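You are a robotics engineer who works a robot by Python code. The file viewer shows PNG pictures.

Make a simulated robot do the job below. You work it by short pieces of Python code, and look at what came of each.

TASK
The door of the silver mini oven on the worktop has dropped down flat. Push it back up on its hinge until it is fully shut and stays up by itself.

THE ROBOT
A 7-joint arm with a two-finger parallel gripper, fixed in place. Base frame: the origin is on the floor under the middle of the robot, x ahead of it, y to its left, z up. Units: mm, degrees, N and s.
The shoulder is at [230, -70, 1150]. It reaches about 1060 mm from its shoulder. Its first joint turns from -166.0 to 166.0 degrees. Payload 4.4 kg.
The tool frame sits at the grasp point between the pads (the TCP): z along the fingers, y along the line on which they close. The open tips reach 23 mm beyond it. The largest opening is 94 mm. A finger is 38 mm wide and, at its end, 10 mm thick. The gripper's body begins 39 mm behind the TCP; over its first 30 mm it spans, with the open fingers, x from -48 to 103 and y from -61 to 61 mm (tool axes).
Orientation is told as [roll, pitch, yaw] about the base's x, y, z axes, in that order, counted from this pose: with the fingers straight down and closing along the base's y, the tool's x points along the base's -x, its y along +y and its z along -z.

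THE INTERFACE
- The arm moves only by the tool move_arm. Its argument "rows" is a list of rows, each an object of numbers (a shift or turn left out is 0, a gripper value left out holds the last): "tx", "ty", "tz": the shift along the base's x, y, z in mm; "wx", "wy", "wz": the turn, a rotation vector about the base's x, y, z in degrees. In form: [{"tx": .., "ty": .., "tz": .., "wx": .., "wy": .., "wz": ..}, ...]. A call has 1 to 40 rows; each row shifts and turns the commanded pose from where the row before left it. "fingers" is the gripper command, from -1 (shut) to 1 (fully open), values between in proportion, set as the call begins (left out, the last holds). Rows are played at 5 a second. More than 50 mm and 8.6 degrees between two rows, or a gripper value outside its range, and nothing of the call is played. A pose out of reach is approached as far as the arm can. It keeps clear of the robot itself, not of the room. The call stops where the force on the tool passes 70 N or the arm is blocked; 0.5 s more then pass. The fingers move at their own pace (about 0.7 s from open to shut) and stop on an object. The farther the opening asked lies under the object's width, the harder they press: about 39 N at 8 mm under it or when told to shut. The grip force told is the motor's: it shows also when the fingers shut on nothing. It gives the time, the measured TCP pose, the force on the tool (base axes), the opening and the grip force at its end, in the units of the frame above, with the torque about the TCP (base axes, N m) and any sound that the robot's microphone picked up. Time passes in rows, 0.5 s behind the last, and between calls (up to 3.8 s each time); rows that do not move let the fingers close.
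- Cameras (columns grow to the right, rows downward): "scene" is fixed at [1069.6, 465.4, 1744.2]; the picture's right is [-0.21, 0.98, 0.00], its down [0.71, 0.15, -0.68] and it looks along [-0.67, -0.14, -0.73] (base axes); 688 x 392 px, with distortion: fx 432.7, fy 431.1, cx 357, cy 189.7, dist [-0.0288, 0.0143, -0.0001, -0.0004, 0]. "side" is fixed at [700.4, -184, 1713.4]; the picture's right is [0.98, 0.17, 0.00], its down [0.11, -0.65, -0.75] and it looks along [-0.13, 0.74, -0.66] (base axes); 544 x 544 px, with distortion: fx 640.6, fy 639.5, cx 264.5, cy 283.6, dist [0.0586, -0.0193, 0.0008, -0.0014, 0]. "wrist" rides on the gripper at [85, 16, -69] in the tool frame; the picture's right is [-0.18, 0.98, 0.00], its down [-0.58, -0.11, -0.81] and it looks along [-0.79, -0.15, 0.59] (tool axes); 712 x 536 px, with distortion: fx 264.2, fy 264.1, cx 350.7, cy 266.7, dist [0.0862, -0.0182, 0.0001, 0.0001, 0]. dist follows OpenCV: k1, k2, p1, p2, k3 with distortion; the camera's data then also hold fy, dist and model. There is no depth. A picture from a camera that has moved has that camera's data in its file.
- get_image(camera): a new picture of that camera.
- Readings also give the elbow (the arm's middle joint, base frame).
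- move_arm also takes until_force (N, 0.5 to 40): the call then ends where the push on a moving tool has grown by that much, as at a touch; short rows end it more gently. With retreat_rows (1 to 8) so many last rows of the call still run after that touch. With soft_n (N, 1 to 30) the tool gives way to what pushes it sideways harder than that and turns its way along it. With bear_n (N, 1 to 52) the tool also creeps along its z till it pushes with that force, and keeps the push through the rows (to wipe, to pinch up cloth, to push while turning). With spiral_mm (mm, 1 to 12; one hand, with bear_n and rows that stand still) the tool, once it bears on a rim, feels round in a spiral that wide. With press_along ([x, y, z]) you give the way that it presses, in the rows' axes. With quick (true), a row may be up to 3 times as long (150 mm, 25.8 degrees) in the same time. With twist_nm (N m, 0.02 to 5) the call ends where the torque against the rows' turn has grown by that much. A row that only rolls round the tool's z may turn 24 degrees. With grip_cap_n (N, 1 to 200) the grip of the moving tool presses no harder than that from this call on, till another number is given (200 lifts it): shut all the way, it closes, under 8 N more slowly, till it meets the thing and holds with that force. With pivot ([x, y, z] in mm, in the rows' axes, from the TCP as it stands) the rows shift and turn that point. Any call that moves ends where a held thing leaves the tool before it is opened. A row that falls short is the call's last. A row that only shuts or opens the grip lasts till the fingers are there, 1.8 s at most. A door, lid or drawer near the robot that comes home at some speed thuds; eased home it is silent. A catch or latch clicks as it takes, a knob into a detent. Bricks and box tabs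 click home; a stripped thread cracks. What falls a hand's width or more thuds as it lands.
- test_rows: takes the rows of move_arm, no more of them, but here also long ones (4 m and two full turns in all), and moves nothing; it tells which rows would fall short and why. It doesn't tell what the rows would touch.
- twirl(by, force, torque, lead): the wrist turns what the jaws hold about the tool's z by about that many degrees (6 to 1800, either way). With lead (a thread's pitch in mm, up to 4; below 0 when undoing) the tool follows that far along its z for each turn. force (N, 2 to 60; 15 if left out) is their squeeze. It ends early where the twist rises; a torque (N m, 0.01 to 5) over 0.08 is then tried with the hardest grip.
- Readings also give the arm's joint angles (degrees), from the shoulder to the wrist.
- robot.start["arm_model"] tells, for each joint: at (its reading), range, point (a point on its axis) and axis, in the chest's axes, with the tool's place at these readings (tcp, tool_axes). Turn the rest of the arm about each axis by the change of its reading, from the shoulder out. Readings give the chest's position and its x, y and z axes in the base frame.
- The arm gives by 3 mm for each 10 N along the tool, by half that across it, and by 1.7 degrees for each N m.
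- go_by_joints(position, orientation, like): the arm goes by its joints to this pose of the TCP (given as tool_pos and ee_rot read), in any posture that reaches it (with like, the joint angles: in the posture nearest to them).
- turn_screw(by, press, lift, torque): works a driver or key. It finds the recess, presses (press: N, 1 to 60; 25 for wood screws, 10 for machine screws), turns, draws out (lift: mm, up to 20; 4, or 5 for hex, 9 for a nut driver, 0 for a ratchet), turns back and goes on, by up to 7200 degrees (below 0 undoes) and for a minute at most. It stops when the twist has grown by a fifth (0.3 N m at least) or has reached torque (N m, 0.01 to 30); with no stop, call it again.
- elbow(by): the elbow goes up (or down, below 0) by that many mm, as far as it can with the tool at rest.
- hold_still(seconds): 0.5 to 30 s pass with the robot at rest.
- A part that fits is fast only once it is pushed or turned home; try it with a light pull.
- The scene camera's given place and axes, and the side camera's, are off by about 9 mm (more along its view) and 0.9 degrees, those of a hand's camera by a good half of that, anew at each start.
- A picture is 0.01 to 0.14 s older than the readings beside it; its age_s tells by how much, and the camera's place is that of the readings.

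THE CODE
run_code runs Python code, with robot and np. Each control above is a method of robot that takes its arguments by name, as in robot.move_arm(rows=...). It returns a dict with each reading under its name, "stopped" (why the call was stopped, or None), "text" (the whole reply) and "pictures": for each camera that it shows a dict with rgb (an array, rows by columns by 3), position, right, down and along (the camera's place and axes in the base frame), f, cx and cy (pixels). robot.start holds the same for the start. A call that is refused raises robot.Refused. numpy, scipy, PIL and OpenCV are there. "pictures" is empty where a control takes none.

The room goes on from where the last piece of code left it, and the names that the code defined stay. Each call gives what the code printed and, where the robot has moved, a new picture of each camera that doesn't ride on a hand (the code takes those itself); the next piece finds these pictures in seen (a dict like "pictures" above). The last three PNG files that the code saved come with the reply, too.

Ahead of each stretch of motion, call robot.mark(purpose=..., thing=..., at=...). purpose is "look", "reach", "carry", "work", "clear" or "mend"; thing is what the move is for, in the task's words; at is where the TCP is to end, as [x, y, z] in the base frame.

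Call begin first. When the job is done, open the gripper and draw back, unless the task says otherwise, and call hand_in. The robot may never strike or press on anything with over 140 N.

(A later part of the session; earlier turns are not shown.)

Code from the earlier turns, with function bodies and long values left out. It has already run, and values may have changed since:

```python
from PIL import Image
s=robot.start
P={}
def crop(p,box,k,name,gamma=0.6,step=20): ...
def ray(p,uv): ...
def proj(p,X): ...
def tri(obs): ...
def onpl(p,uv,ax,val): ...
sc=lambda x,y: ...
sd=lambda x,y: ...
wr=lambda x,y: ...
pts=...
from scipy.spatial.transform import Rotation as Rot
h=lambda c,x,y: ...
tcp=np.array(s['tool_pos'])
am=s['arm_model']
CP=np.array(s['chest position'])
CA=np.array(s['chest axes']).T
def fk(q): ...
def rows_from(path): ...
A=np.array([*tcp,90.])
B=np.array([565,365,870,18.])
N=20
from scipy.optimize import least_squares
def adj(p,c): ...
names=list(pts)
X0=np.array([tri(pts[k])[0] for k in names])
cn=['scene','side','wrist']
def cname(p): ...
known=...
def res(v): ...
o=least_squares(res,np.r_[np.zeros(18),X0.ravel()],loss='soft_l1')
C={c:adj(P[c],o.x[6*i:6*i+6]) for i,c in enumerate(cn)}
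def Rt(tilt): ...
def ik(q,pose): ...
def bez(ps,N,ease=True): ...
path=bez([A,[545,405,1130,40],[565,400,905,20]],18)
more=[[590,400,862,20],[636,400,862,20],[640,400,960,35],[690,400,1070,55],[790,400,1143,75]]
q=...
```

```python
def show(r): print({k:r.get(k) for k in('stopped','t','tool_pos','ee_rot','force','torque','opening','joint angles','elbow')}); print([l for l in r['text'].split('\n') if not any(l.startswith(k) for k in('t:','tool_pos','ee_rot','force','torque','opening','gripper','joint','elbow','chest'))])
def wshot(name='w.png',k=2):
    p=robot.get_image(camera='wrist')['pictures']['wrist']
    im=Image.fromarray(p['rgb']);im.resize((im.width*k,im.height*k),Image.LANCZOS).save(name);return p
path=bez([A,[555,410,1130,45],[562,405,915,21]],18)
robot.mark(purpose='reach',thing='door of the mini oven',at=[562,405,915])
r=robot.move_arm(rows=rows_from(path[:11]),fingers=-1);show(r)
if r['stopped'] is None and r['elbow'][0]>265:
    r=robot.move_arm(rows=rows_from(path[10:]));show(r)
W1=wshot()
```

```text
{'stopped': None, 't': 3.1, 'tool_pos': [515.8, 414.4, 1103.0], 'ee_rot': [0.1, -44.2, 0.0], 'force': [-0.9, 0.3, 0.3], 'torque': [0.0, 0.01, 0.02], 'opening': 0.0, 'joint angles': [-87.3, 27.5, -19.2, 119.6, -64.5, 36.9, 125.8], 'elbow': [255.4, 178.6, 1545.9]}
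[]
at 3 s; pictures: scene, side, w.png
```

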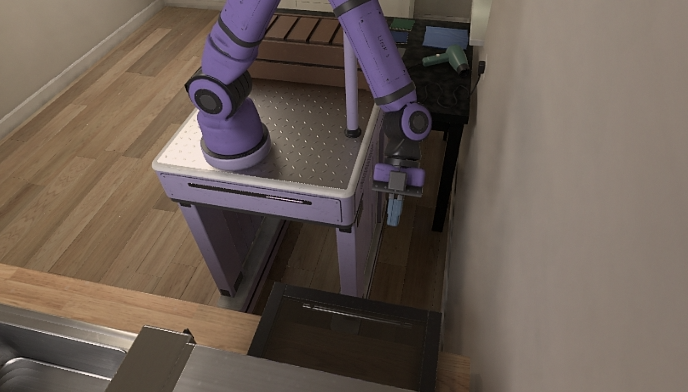

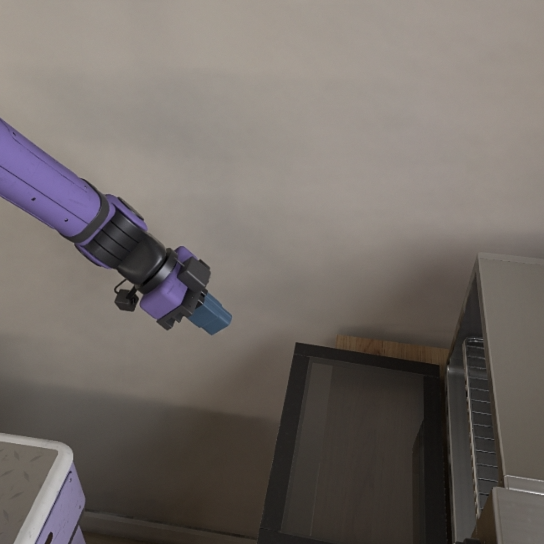

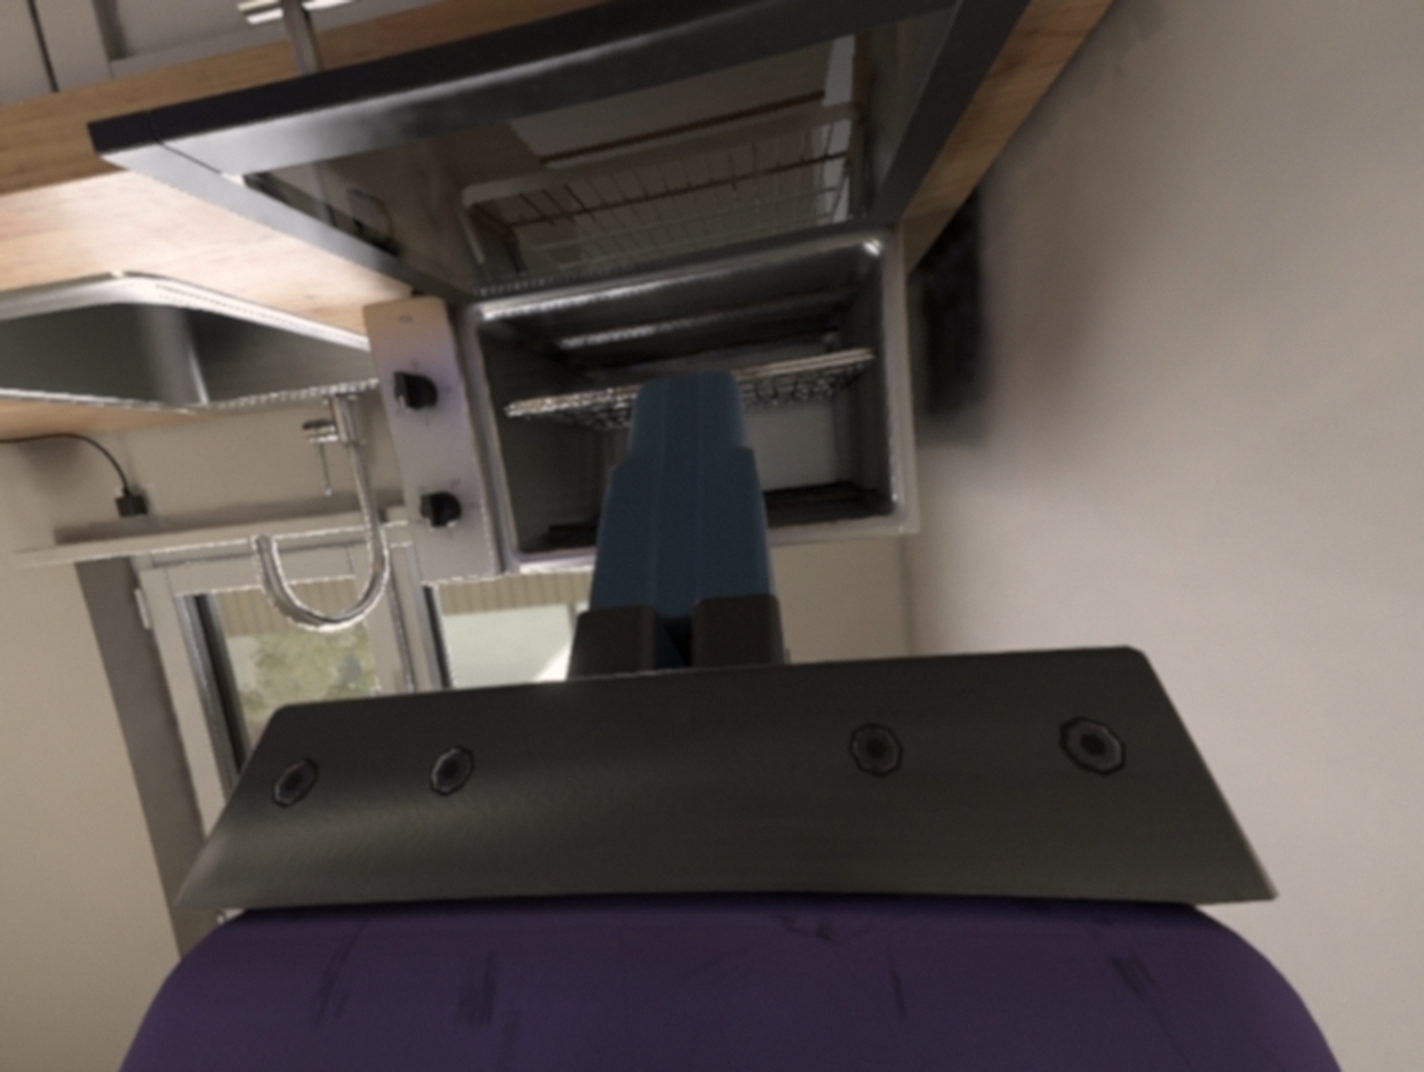

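```python
S1=dict(seen)
print('pole foot',onpl(C['scene'],(353,134),2,945))
crop(W1,(20,0,260,170),6,'a.png',gamma=.7)
crop(W1,(170,90,490,310),4,'b.png',gamma=.7)
crop(S1['side'],(90,220,260,350),7,'c.png',gamma=.7)
for endt in (21,28):
    q=r['joint angles']
    cur=path[10]
    pp=bez([cur,[555,408,1010,(cur[3]+endt)/2],[565,405,915,endt]],8)+bez([[565,405,915,endt],[570,405,855,endt],[628,405,855,endt]],5)[1:]
    for p_ in pp:
        q=ik(q,np.array(p_));f=fk(q)[0];print(np.round(p_),q.round(),f[3].round(),f[5].round())
```

```text
pole foot [106.9 242.3 945. ]
[ 516.  414. 1105.   46.] [-87.  27. -19. 120. -65.  37. 126.] [ 255.  179. 1546.] [ 392.  414. 1232.]
[ 522.  413. 1089.   44.] [-89.  30. -21. 120. -69.  36. 131.] [ 251.  196. 1536.] [ 394.  413. 1211.]
[ 530.  412. 1067.   41.] [-90.  34. -24. 121. -75.  35. 139.] [ 245.  220. 1518.] [ 396.  412. 1182.]
[ 539.  410. 1039.   37.] [-92.  38. -26. 121. -82.  34. 148.] [ 236.  249. 1494.] [ 398.  410. 1146.]
[ 548.  409. 1010.   33.] [-93.  44. -28. 121. -89.  35. 158.] [ 228.  280. 1463.] [ 400.  409. 1107.]
[555. 407. 981.  29.] [-94.  49. -29. 120. -94.  37. 166.] [ 221.  307. 1429.] [ 401.  408. 1068.]
[560. 406. 954.  26.] [-95.  54. -30. 119. -96.  39. 172.] [ 217.  329. 1396.] [ 401.  406. 1031.]
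[563. 406. 931.  23.] [-95.  58. -30. 118. -98.  41. 176.] [ 214.  346. 1367.] [ 400.  406. 1000.]
[565. 405. 915.  21.] [-95.  61. -30. 117. -98.  43. 178.] [ 212.  356. 1346.] [400. 405. 978.]
[568. 405. 898.  21.] [-95.  63. -29. 116. -99.  43. 180.] [ 215.  363. 1330.] [403. 405. 962.]
[576. 405. 878.  21.] [ -93.   65.  -29.  114. -100.   43.  181.] [ 223.  371. 1311.] [411. 405. 942.]
[592. 405. 863.  21.] [ -92.   68.  -29.  112. -101.   42.  183.] [ 234.  376. 1294.] [427. 405. 927.]
[612. 405. 856.  21.] [ -90.   69.  -30.  111. -102.   42.  183.] [ 248.  379. 1284.] [446. 405. 920.]
[628. 405. 855.  21.] [ -89.   69.  -30.  110. -104.   41.  183.] [ 260.  380. 1280.] [463. 405. 918.]
[ 516.  414. 1105.   46.] [-87.  27. -19. 120. -65.  37. 126.] [ 255.  179. 1546.] [ 392.  414. 1232.]
[ 522.  413. 1089.   44.] [-88.  30. -21. 120. -68.  36. 130.] [ 253.  195. 1536.] [ 395.  413. 1213.]
[ 530.  412. 1067.   42.] [-89.  33. -23. 121. -74.  34. 137.] [ 249.  217. 1520.] [ 399.  412. 1185.]
[ 539.  410. 1039.   39.] [-91.  37. -26. 121. -80.  33. 145.] [ 243.  244. 1498.] [ 403.  410. 1152.]
[ 548.  409. 1010.   37.] [-92.  42. -28. 121. -86.  32. 154.] [ 236.  273. 1470.] [ 406.  409. 1116.]
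[555. 407. 981.  34.] [-93.  47. -29. 120. -91.  33. 162.] [ 231.  299. 1440.] [ 408.  408. 1080.]
[560. 406. 954.  32.] [-93.  52. -29. 119. -95.  34. 169.] [ 228.  320. 1411.] [ 409.  406. 1046.]
[563. 406. 931.  29.] [-93.  55. -29. 118. -97.  36. 173.] [ 227.  336. 1385.] [ 409.  406. 1018.]
[565. 405. 915.  28.] [-93.  58. -29. 118. -99.  37. 176.] [ 226.  346. 1367.] [409. 405. 998.]
[568. 405. 898.  28.] [-93.  60. -28. 117. -99.  37. 178.] [ 229.  354. 1351.] [411. 405. 981.]
[576. 405. 878.  28.] [ -92.   63.  -28.  115. -101.   37.  180.] [ 237.  362. 1332.] [420. 405. 962.]
[592. 405. 863.  28.] [ -90.   65.  -28.  113. -102.   36.  181.] [ 248.  368. 1316.] [436. 405. 947.]
[612. 405. 856.  28.] [ -88.   66.  -29.  111. -104.   36.  182.] [ 262.  371. 1306.] [455. 405. 940.]
[628. 405. 855.  28.] [ -87.   67.  -29.  110. -105.   35.  182.] [ 274.  371. 1302.] [472. 405. 938.]
at 3 s; pictures: a.png, b.png, c.png
```

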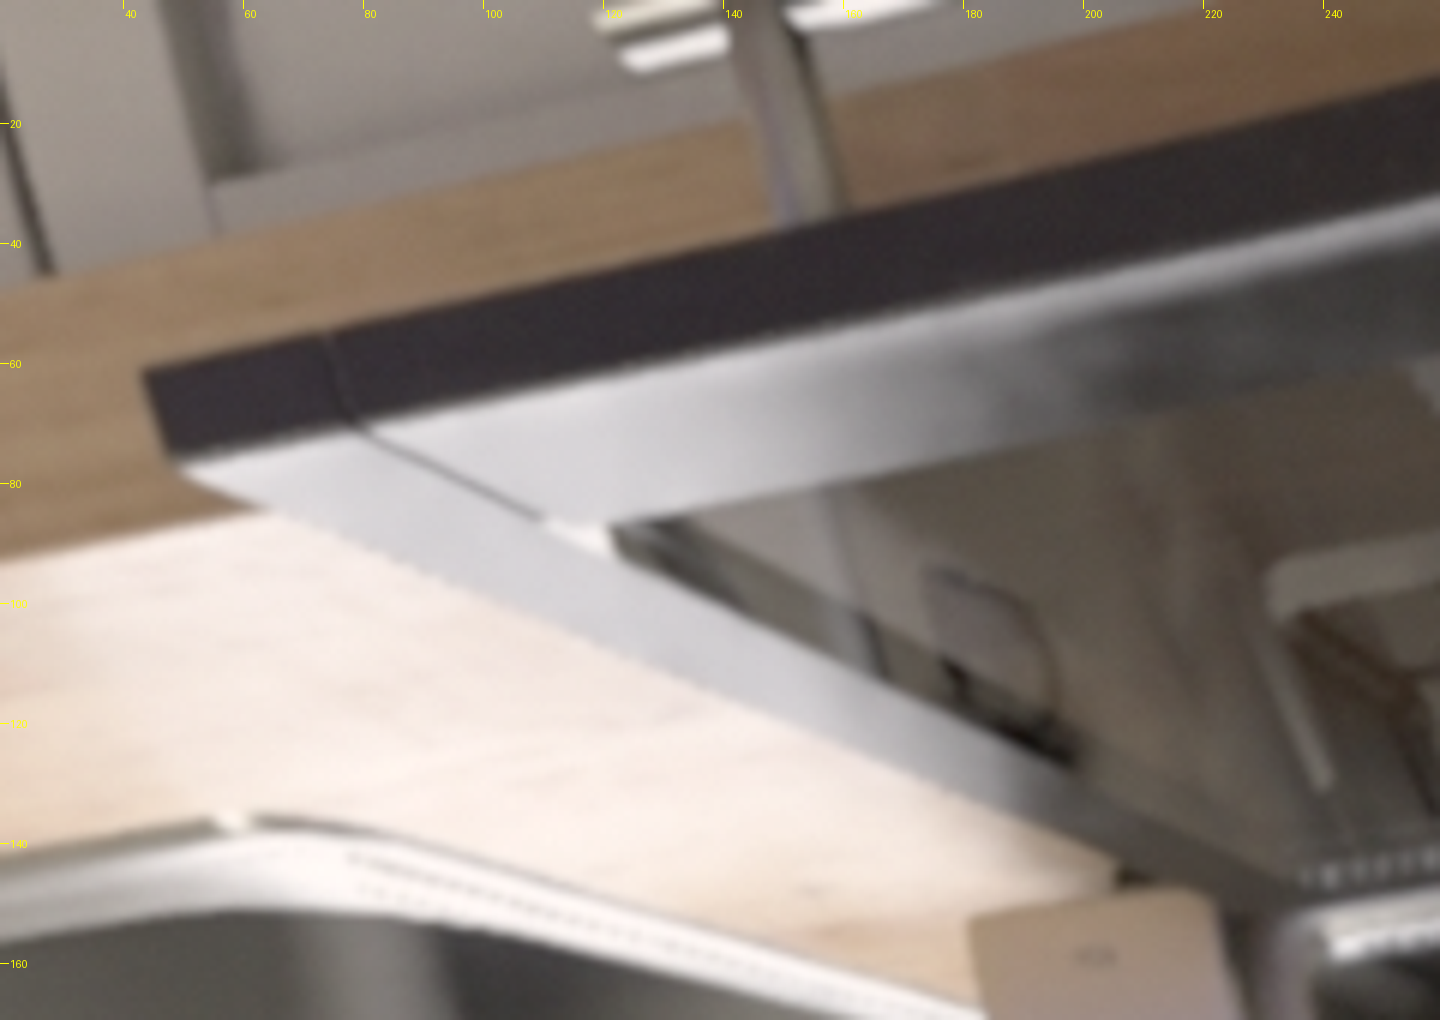

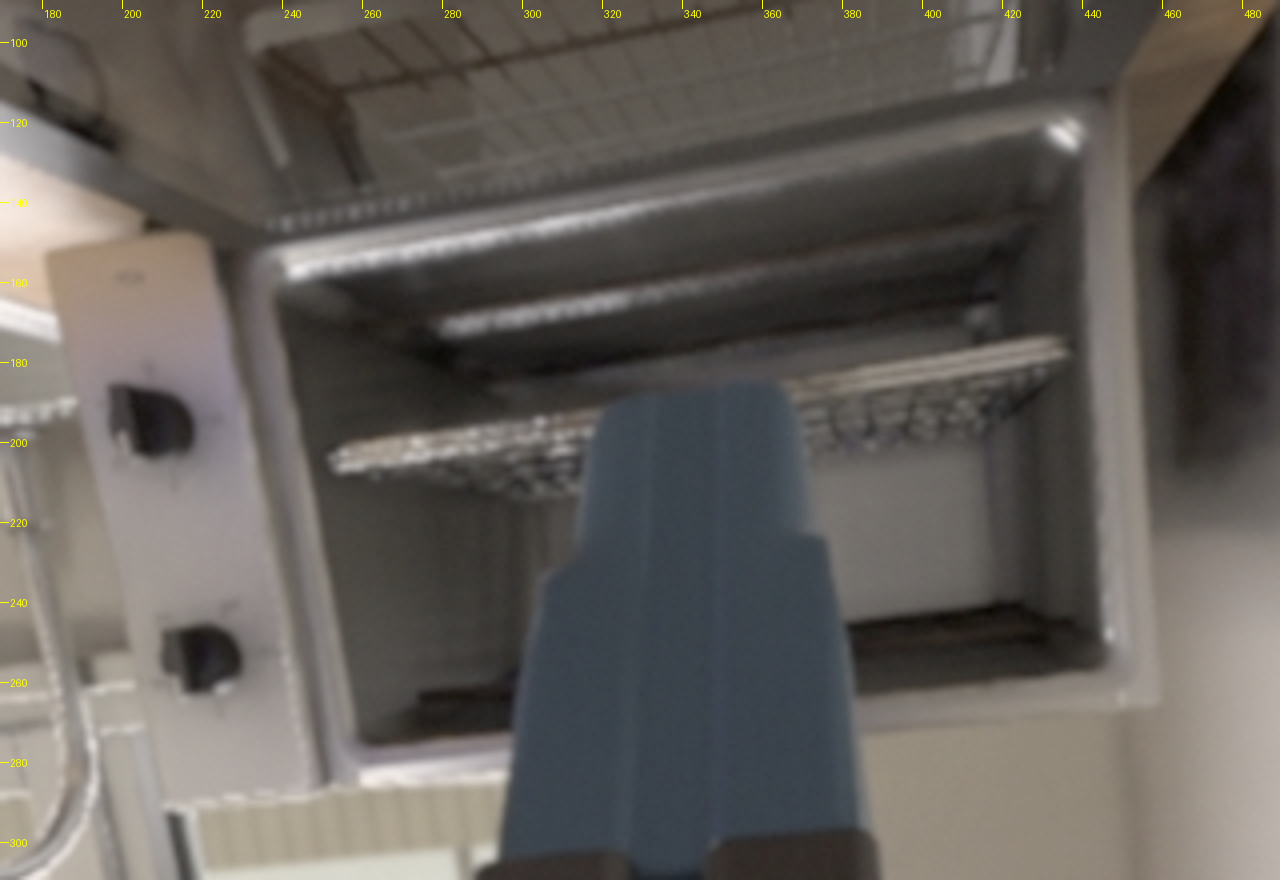

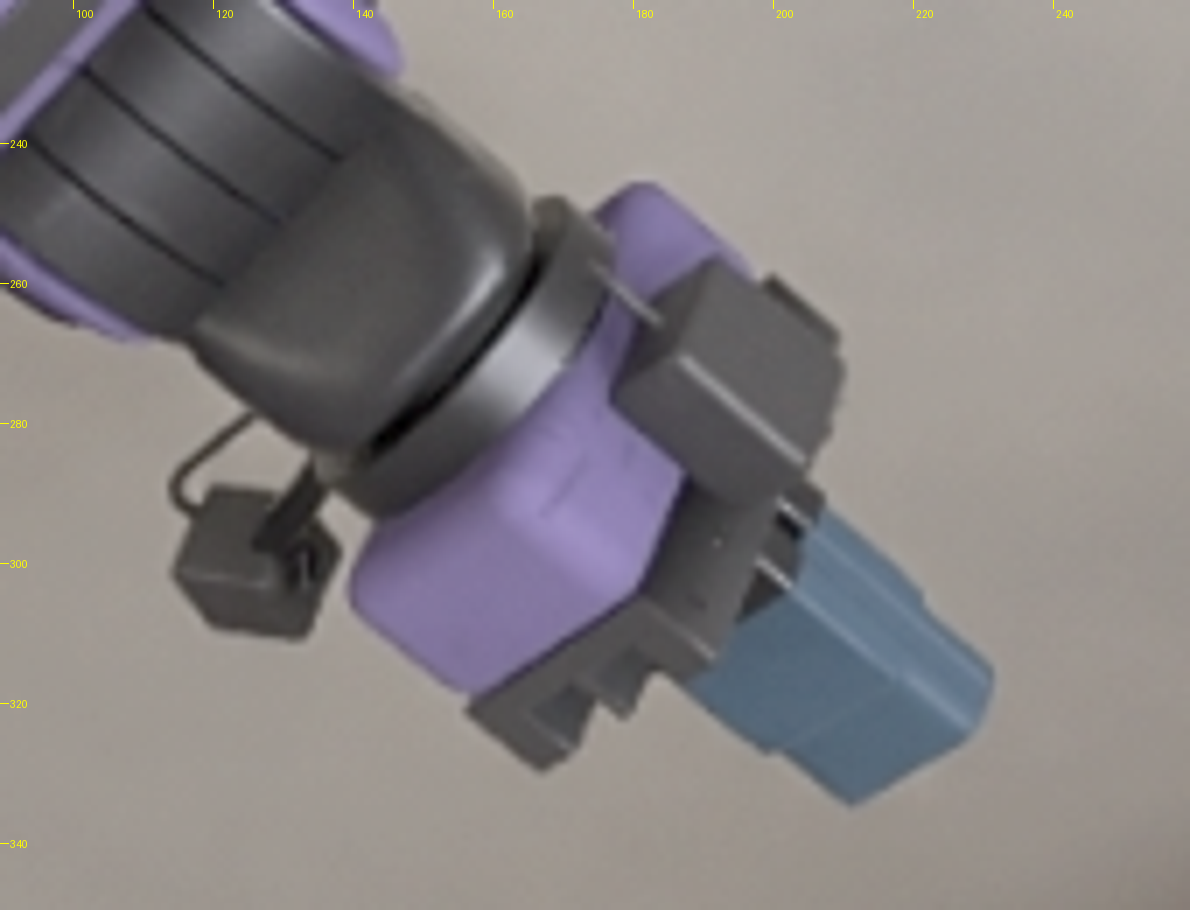

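```python
more=[[575,405,870,20],[628,405,855,20],[640,405,960,35],[690,405,1070,55],[790,405,1143,75]]
t=robot.test_rows(rows=rows_from(path[10:]+more))['text'];print(t)
if 'every row is in reach' in t:
    robot.mark(purpose='reach',thing='door of the mini oven',at=[562,405,915])
    r=robot.move_arm(rows=rows_from(path[10:]));show(r)
    W2=wshot()
```

```text
every row is in reach
{'stopped': None, 't': 5.3, 'tool_pos': [560.1, 405.4, 915.4], 'ee_rot': [-0.3, -69.1, 0.1], 'force': [0.6, 1.0, 0.6], 'torque': [0.01, 0.02, 0.01], 'opening': 0.0, 'joint angles': [-71.8, 55.1, -0.9, 117.3, -105.6, 66.1, 172.3], 'elbow': [359.3, 313.2, 1381.3]}
[]
at 5 s; pictures: scene, side, w.png
```

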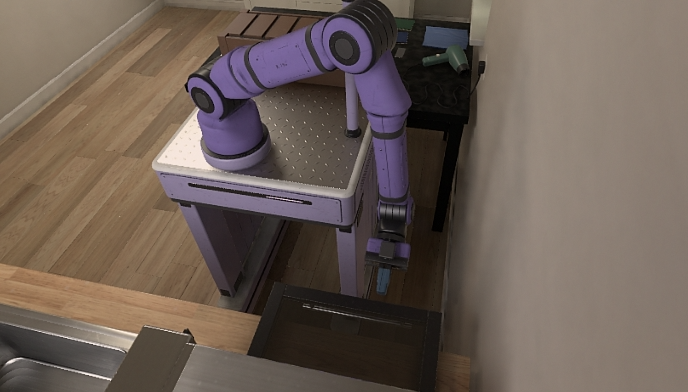

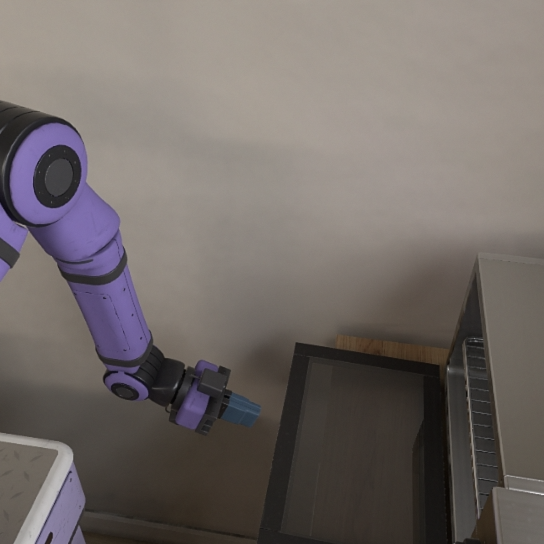

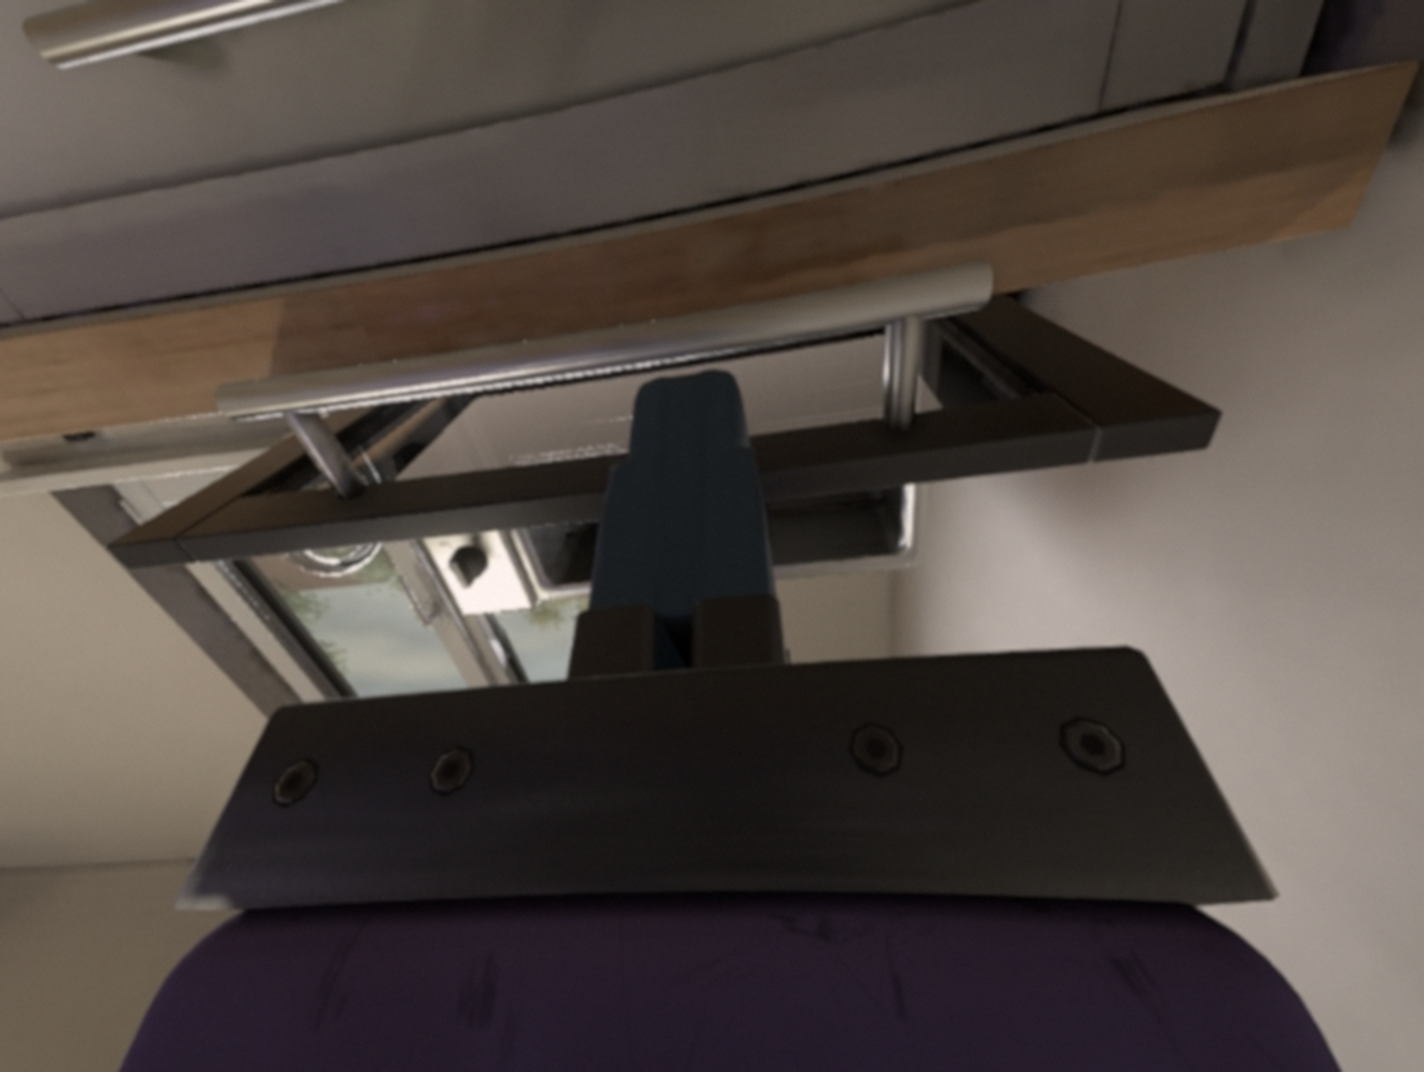

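```python
S2=dict(seen);R2=r
w1a=lambda x,y:(W1,(20+x/6-.5,y/6-.5))
w1b=lambda x,y:(W1,(170+x/4-.5,90+y/4-.5))
w2=lambda x,y:(W2,(x/2-.5,y/2-.5))
pts2={
'door free +y':[sc(1287,211),sd(223,450),wr(1077,179),w2(1207,446)],
'door free -y':[sc(617,88),wr(160,319),w1a(170,463),w2(127,568)],
'door free -y seam':[sc(668,97),sd(80,1192),wr(220,313),w1a(357,425),w2(194,562)],
'door free +y seam':[sc(1234,202),sd(216,496),wr(1005,187),w2(1093,461)],
'door low -y':[w1a(141,372),w2(107,547)],
'door low -y seam':[w1a(328,331),w2(176,538)],
'door hinge +y':[sd(797,541),wr(1062,580),w1b(1112,90)],
'worktop corner':[sc(1400,390),sd(388,417),wr(1236,220),w2(1349,227)],
'worktop low corner':[wr(1215,172),w2(1419,60)],
'oven top +y':[sd(952,90),wr(1165,1040),w1b(1158,706),w2(917,566)],
'panel top -y':[sc(95,262),wr(117,1105),w1b(165,811),w2(464,615)],
'panel top +y':[sc(280,297),sd(1012,1030),wr(283,1098),w1b(312,789),w2(531,607)],
'panel bot -y':[wr(217,668),w1b(47,254)],
'oven top seam':[sc(303,339),sd(1058,982)],
'handle end -y':[sc(730,180),wr(336,243),w2(222,400)],
'handle end +y':[sc(1168,263),w2(988,283)],
'drawer handle end':[wr(330,206),w2(42,44)],
}
names=list(pts2);X0=np.array([tri(pts2[k])[0] for k in names])
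def adjw(p,c):
    M=np.stack([p['right'],p['down'],p['along']],1)
    return adj(p,np.r_[M@c[:3],M@c[3:]])
def cam(p,v):
    if p is P['scene']: return adj(p,v[0:6])
    if p is P['side']: return adj(p,v[6:12])
    return adjw(p,v[12:18])
T1=np.array([515.8,414.4,1103.0]);Rr=Rt(45.8)
known2=[(P[c],uv,Y) for c,uv,Y in known]+[(P['side'],(90+912/7-.5,220+772/7-.5),T1+Rr@[0,-9,23]),(W1,(170+692/4-.5,90+387/4-.5),T1+Rr@[16.5,0,22.5])]
def res(v):
    X=dict(zip(names,v[18:].reshape(-1,3)));r=[]
    for i,sg in enumerate([1,1,.6]): r+=list(v[6*i:6*i+3]/(6*sg))+list(v[6*i+3:6*i+6]/(.55*sg))
    for k in names:
        for p,uv in pts2[k]: r+=list((proj(cam(p,v),X[k])[0]-uv)/0.8)
    for p,uv,Y in known2: r+=list((proj(cam(p,v),Y)[0]-uv)/(3 if p is W1 else 1.2))
    for k in['door free -y','door free -y seam','door free +y seam']: r.append((X[k][2]-X['door free +y'][2])/.5)
    r.append((X['handle end -y'][2]-X['handle end +y'][2])/.5)
    r.append((X['oven top +y'][2]-X['oven top seam'][2])/.5)
    return np.array(r)
o=least_squares(res,np.r_[np.zeros(18),X0.ravel()],loss='soft_l1');V=o.x
print(V[:18].reshape(3,6).round(2),o.cost)
XX=dict(zip(names,V[18:].reshape(-1,3)))
for k in names: print(k,XX[k].round(1))
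hx=(XX['handle end -y'][0]+XX['handle end +y'][0])/2
print('bar edges',onpl(cam(W2,V),w2(800,293)[1],0,hx),onpl(cam(W2,V),w2(806,334)[1],0,hx))
crop(W2,(400,110,630,250),6,'a.png',gamma=.6)
```

```text
[[-0.81  0.77 -0.98 -0.68  0.56  0.02]
 [-1.26 -9.56  1.79 -0.04 -0.12  0.17]
 [-0.63 -4.3   2.82 -0.05  0.02 -0.12]] 26.57943744466821
door free +y [621.4 536.3 942.3]
door free -y [622.2 180.2 942.3]
door free -y seam [621.8 208.1 942.5]
door free +y seam [621.3 509.4 942.3]
door low -y [621.2 181.3 932.5]
door low -y seam [621.7 208.2 932.1]
door hinge +y [853.8 534.3 937.1]
worktop corner [686.1 601.4 906.8]
worktop low corner [686.2 601.5 866.9]
oven top +y [ 865.3  538.8 1166.4]
panel top -y [ 854.7  100.4 1166.6]
panel top +y [ 853.7  172.5 1165.6]
panel bot -y [858.   99.9 924.7]
oven top seam [ 865.6  187.5 1166.4]
handle end -y [636.2 242.4 891.6]
handle end +y [635.3 481.  892. ]
drawer handle end [686.5 210.5 792.7]
bar edges [635.8 432.  885.9] [635.8 433.1 897.1]
at 5 s; pictures: a.png
```

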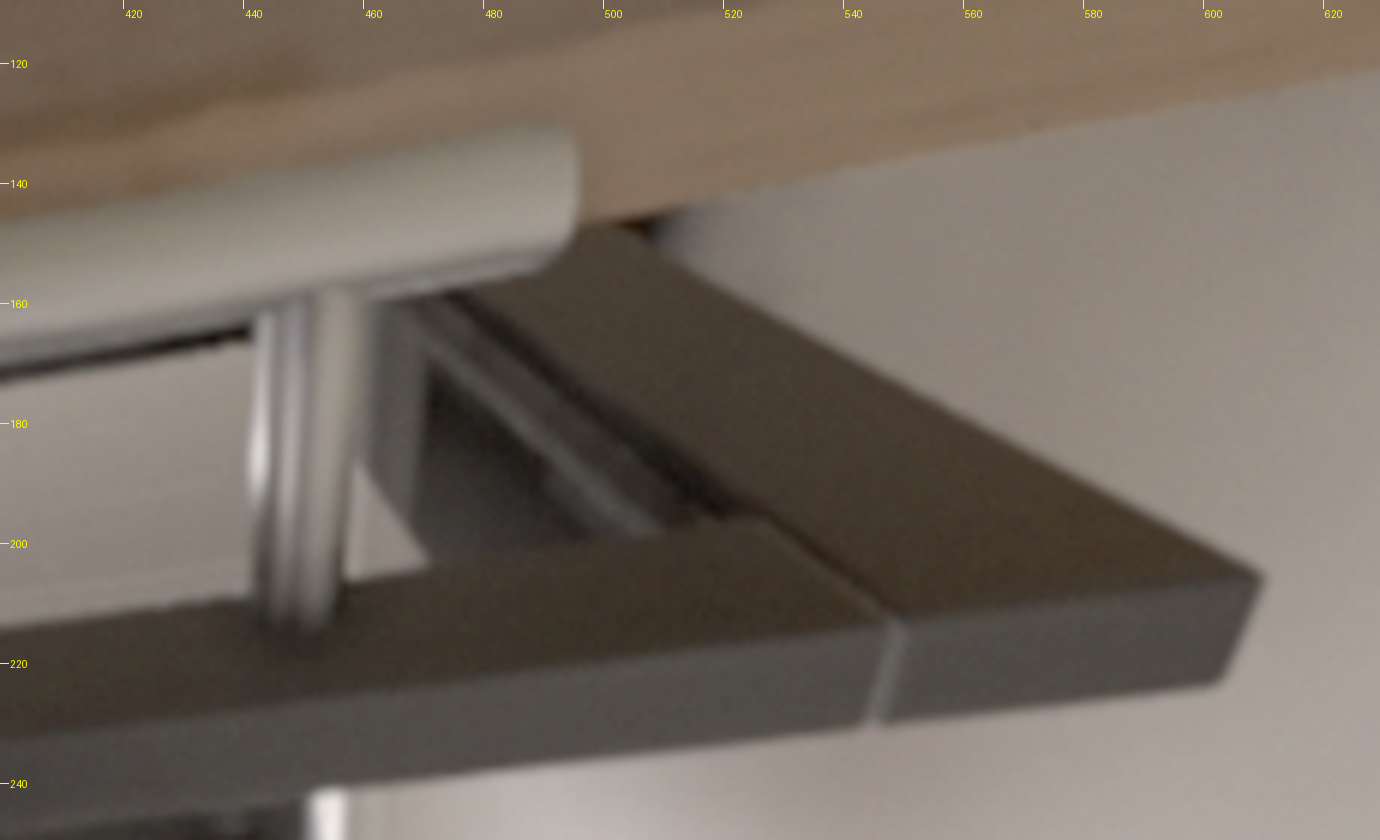

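```python
H=np.array([856.,931.]);h0=np.array([636.,891.5])-H;Y=405.
def hand(th):
    a=np.radians(th);return H+np.array([h0[0]*np.cos(a)+h0[1]*np.sin(a),-h0[0]*np.sin(a)+h0[1]*np.cos(a)])
def pose(th,gap=0,zc=3):
    t=21+max(th,0)*(80-21)/90;a=np.radians(t)
    p=hand(th)-(24.5+gap)*np.array([np.sin(a),np.cos(a)])-zc*np.array([np.cos(a),-np.sin(a)])
    return np.array([p[0],Y,p[1],t])
for th in(0,10,45,80,89):print(th,hand(th).round(1),pose(th).round(1))
under=pose(0)+[0,0,-8,0]
pa=bez([path[-1],[566,Y,852,21],under],7)
pb=[under]+[pose(t) for t in(0,2,4,6,8)]
t=robot.test_rows(rows=rows_from(pa+pb[1:]+[pose(t) for t in range(12,93,4)]))['text'];print(t)
if 'every row is in reach' in t:
    robot.mark(purpose='reach',thing='door of the mini oven',at=under[:3].round().tolist())
    r=robot.move_arm(rows=rows_from(pa));show(r)
    if r['stopped'] is None and np.linalg.norm(r['force'])<4:
        robot.mark(purpose='work',thing='door of the mini oven',at=pose(89)[:3].round().tolist())
        r=robot.move_arm(rows=rows_from(pb),until_force=25);show(r)
    W3=wshot()
```

```text
0 [636.  891.5] [624.4 405.  869.7  21. ]
10 [632.5 930.3] [618.5 405.  910.   27.6]
45 [ 672.5 1058.6] [ 651.7  405.  1045.4   50.5]
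80 [ 778.9 1140.8] [ 754.6  405.  1136.7   73.4]
89 [ 812.7 1150.3] [ 788.   405.  1148.7   79.3]
every row is in reach
{'stopped': None, 't': 7.1, 'tool_pos': [624.2, 405.1, 861.6], 'ee_rot': [-0.3, -69.1, 0.1], 'force': [1.1, -0.3, -0.3], 'torque': [-0.02, -0.01, 0.01], 'opening': 0.0, 'joint angles': [-60.7, 62.3, 4.3, 110.4, -114.1, 69.3, 171.1], 'elbow': [436.4, 308.1, 1331.2]}
[]
{'stopped': None, 't': 9.2, 'tool_pos': [618.4, 405.4, 903.3], 'ee_rot': [0.0, -63.6, -0.1], 'force': [-1.0, -0.8, -1.5], 'torque': [-0.01, -0.02, 0.01], 'opening': 0.0, 'joint angles': [-58.8, 55.7, 6.6, 113.6, -111.9, 64.0, 166.5], 'elbow': [439.8, 280.1, 1381.1]}
[]
at 9 s; pictures: scene, side, w.png
```

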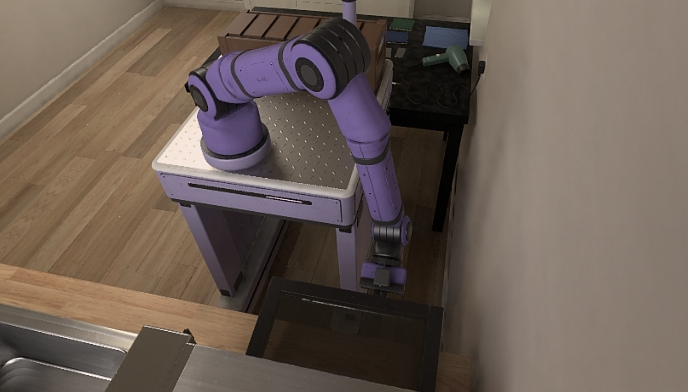

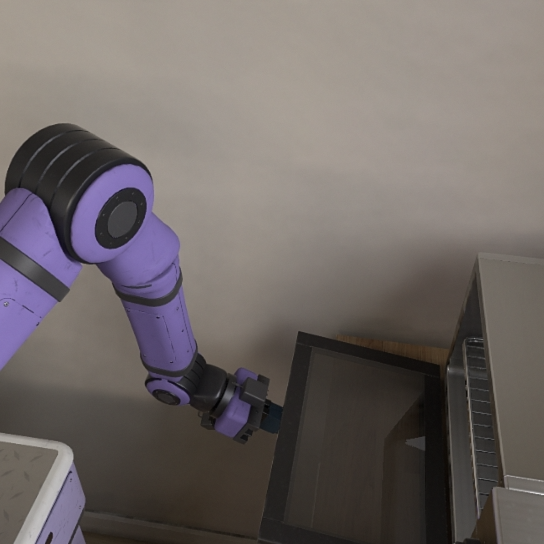

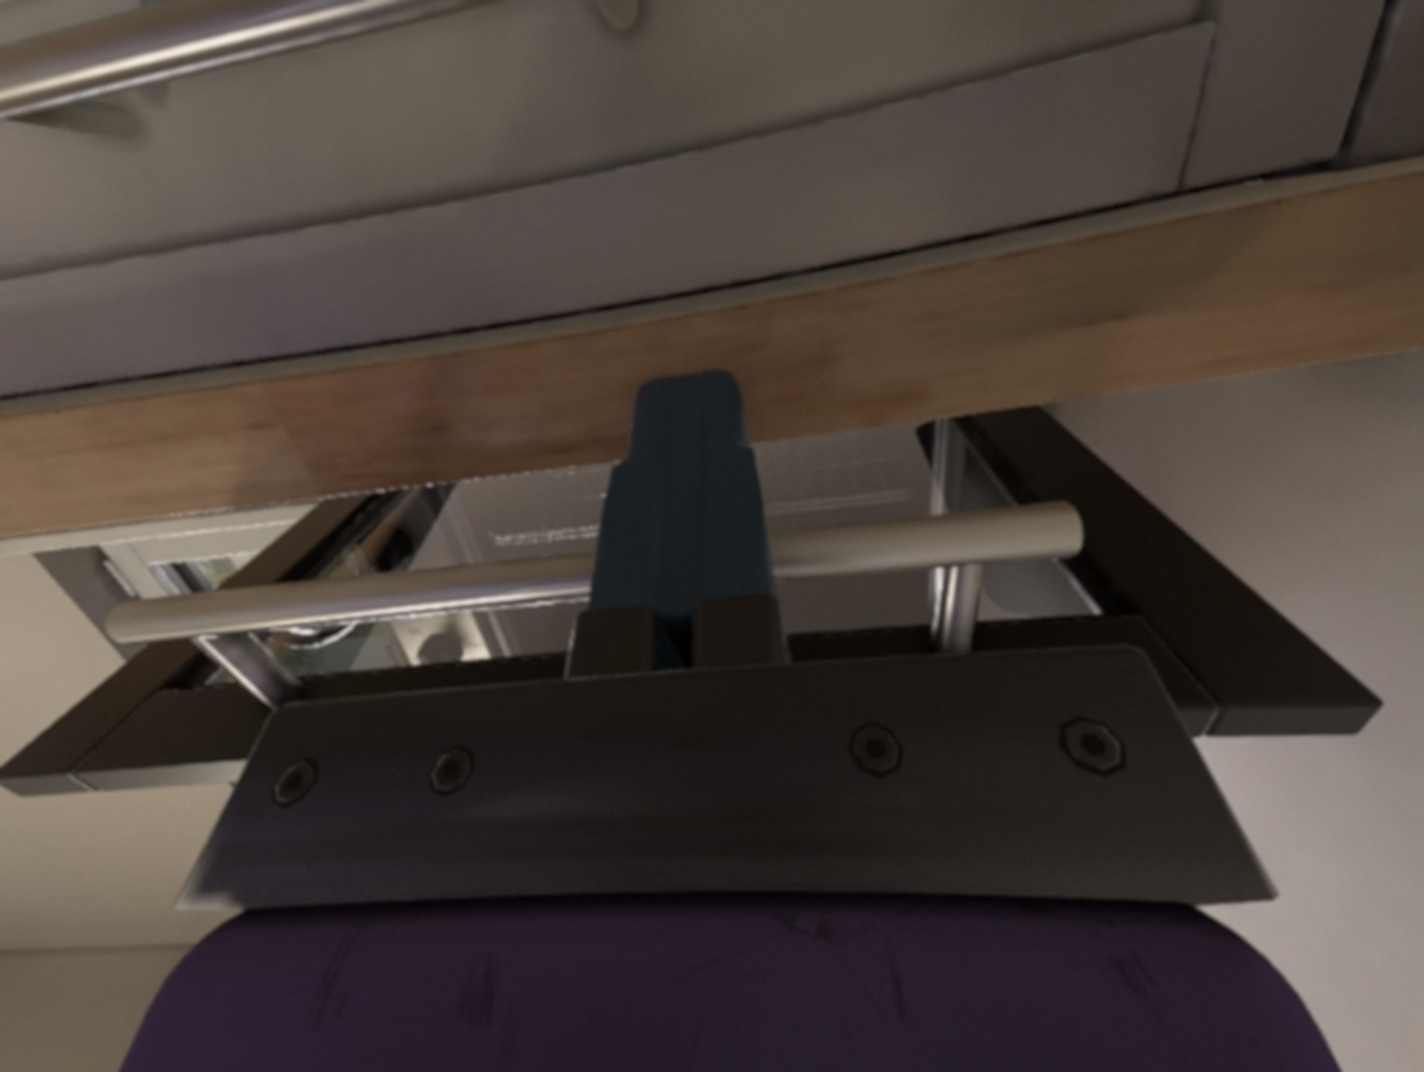

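```python
hb=(onpl(cam(W3,V),(1078/2-.5,529/2-.5),1,481)+onpl(cam(W3,V),(115/2-.5,623/2-.5),1,242.4))/2
inT=Rt(90+r['ee_rot'][1]).T@(hb-r['tool_pos']);print(hb,hand(8),inT)
if -10<inT[2]<12:
    ths=[8,10,13]+list(np.arange(17,70,4))+[72.5,75.5,78,80]
    robot.mark(purpose='work',thing='door of the mini oven',at=pose(89)[:3].round().tolist())
    r=robot.move_arm(rows=rows_from([pose(t) for t in ths]));show(r)
    W4=wshot()
```

```text
[630.85 361.7  916.45] [632.64368739 922.5024935 ] [-17.31431763 -43.7          5.30465881]
{'stopped': None, 't': 13.7, 'tool_pos': [754.5, 405.8, 1136.5], 'ee_rot': [0.0, -16.5, 0.0], 'force': [-0.7, -0.9, -0.8], 'torque': [0.03, -0.02, -0.01], 'opening': 0.0, 'joint angles': [-23.6, 39.4, 32.8, 88.8, -42.1, 52.5, 73.3], 'elbow': [520.0, 77.4, 1486.5]}
[]
at 14 s; pictures: scene, side, w.png
```

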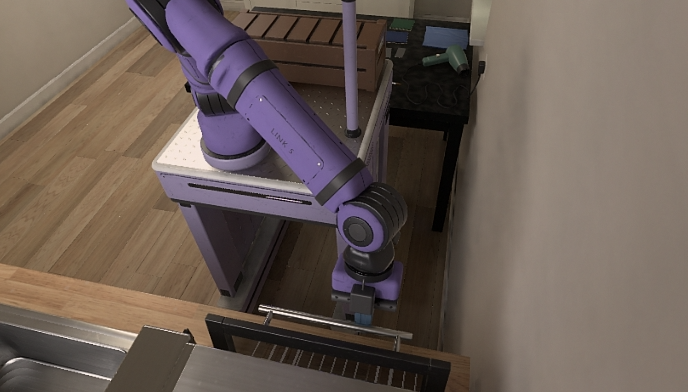

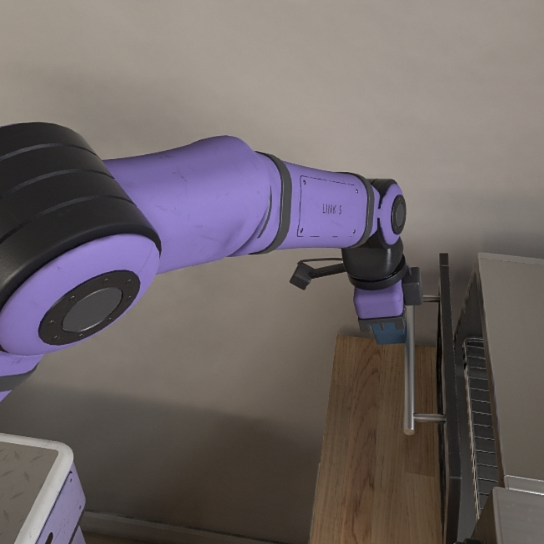

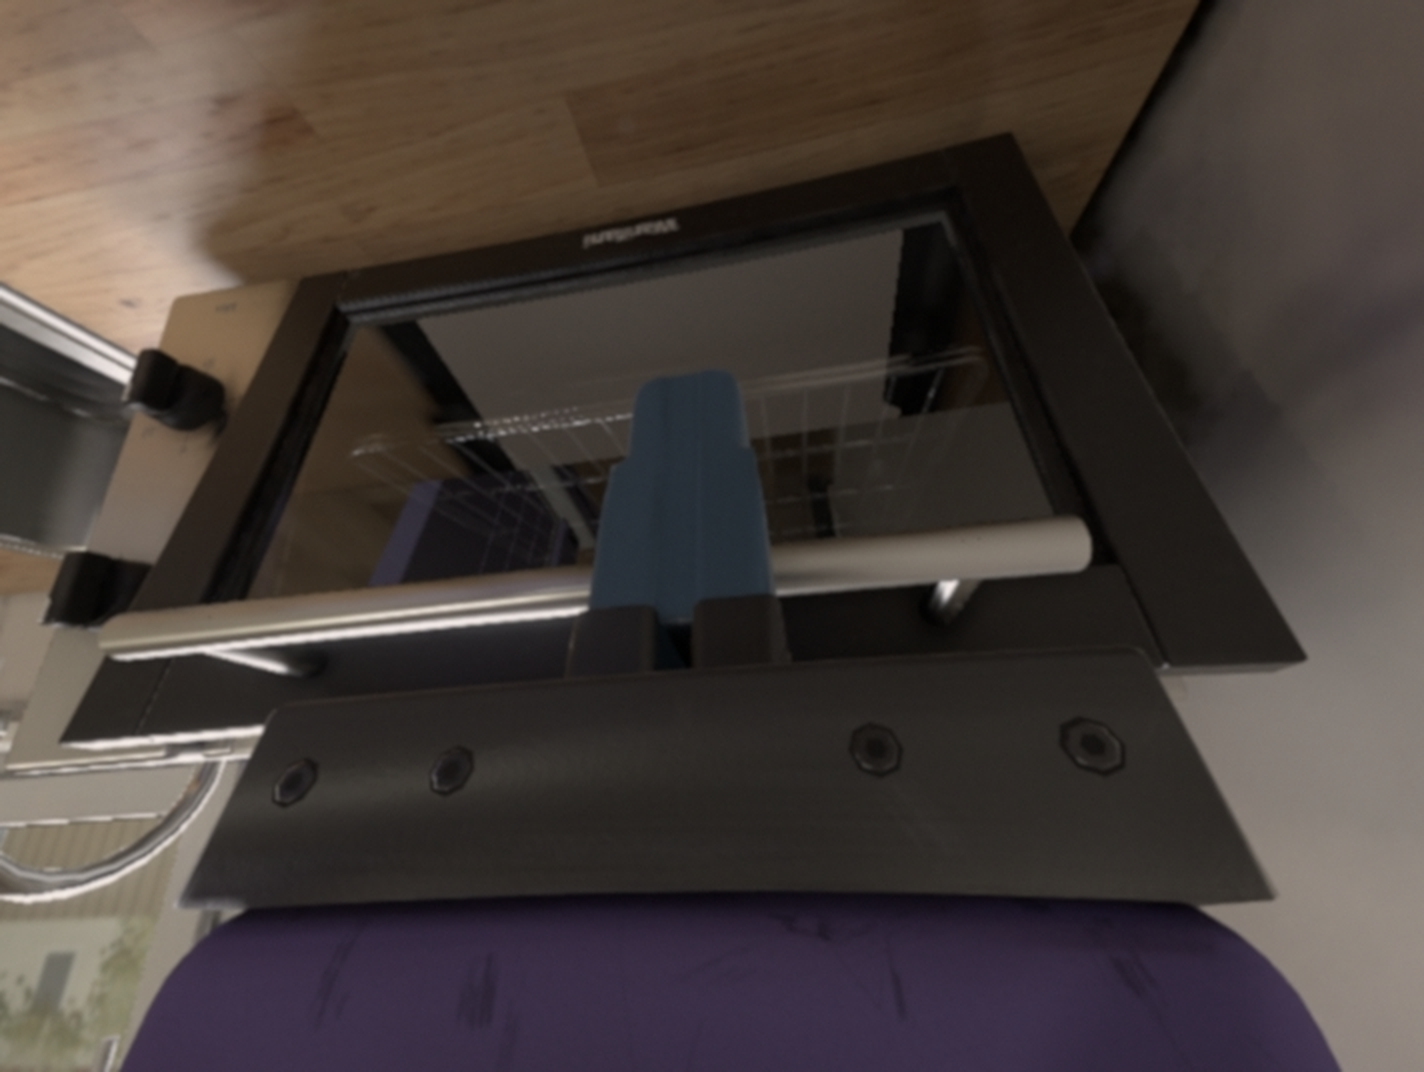

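```python
ths=[80,81,82,83,84,85,86]+list(np.arange(86.5,92.6,.5))
robot.mark(purpose='work',thing='door of the mini oven',at=pose(89.5)[:3].round().tolist())
r=robot.move_arm(rows=rows_from([pose(t) for t in ths]),until_force=8);show(r)
W5=wshot()
for c,box,n in(('scene',(130,270,480,392),'a.png'),('side',(380,220,544,544),'b.png')):
    crop(robot.get_image(camera=c)['pictures'][c],box,4,n)
```

```text
{'stopped': "stopped in row 15: the force on the tool changed by as much as was asked; the commanded pose now lies on the row's line, as far along as the tool got", 't': 17.2, 'tool_pos': [787.3, 404.5, 1149.4], 'ee_rot': [-0.3, -10.1, 0.1], 'force': [-1.0, -0.4, 0.1], 'torque': [0.0, 0.05, -0.01], 'opening': 0.0, 'joint angles': [-21.0, 43.3, 35.3, 79.9, -36.1, 60.5, 64.5], 'elbow': [541.2, 76.2, 1463.4]}
['heard: click', "stopped in row 15: the force on the tool changed by as much as was asked; the commanded pose now lies on the row's line, as far along as the tool got"]
at 17 s; pictures: scene, side, w.png, a.png, b.png
```

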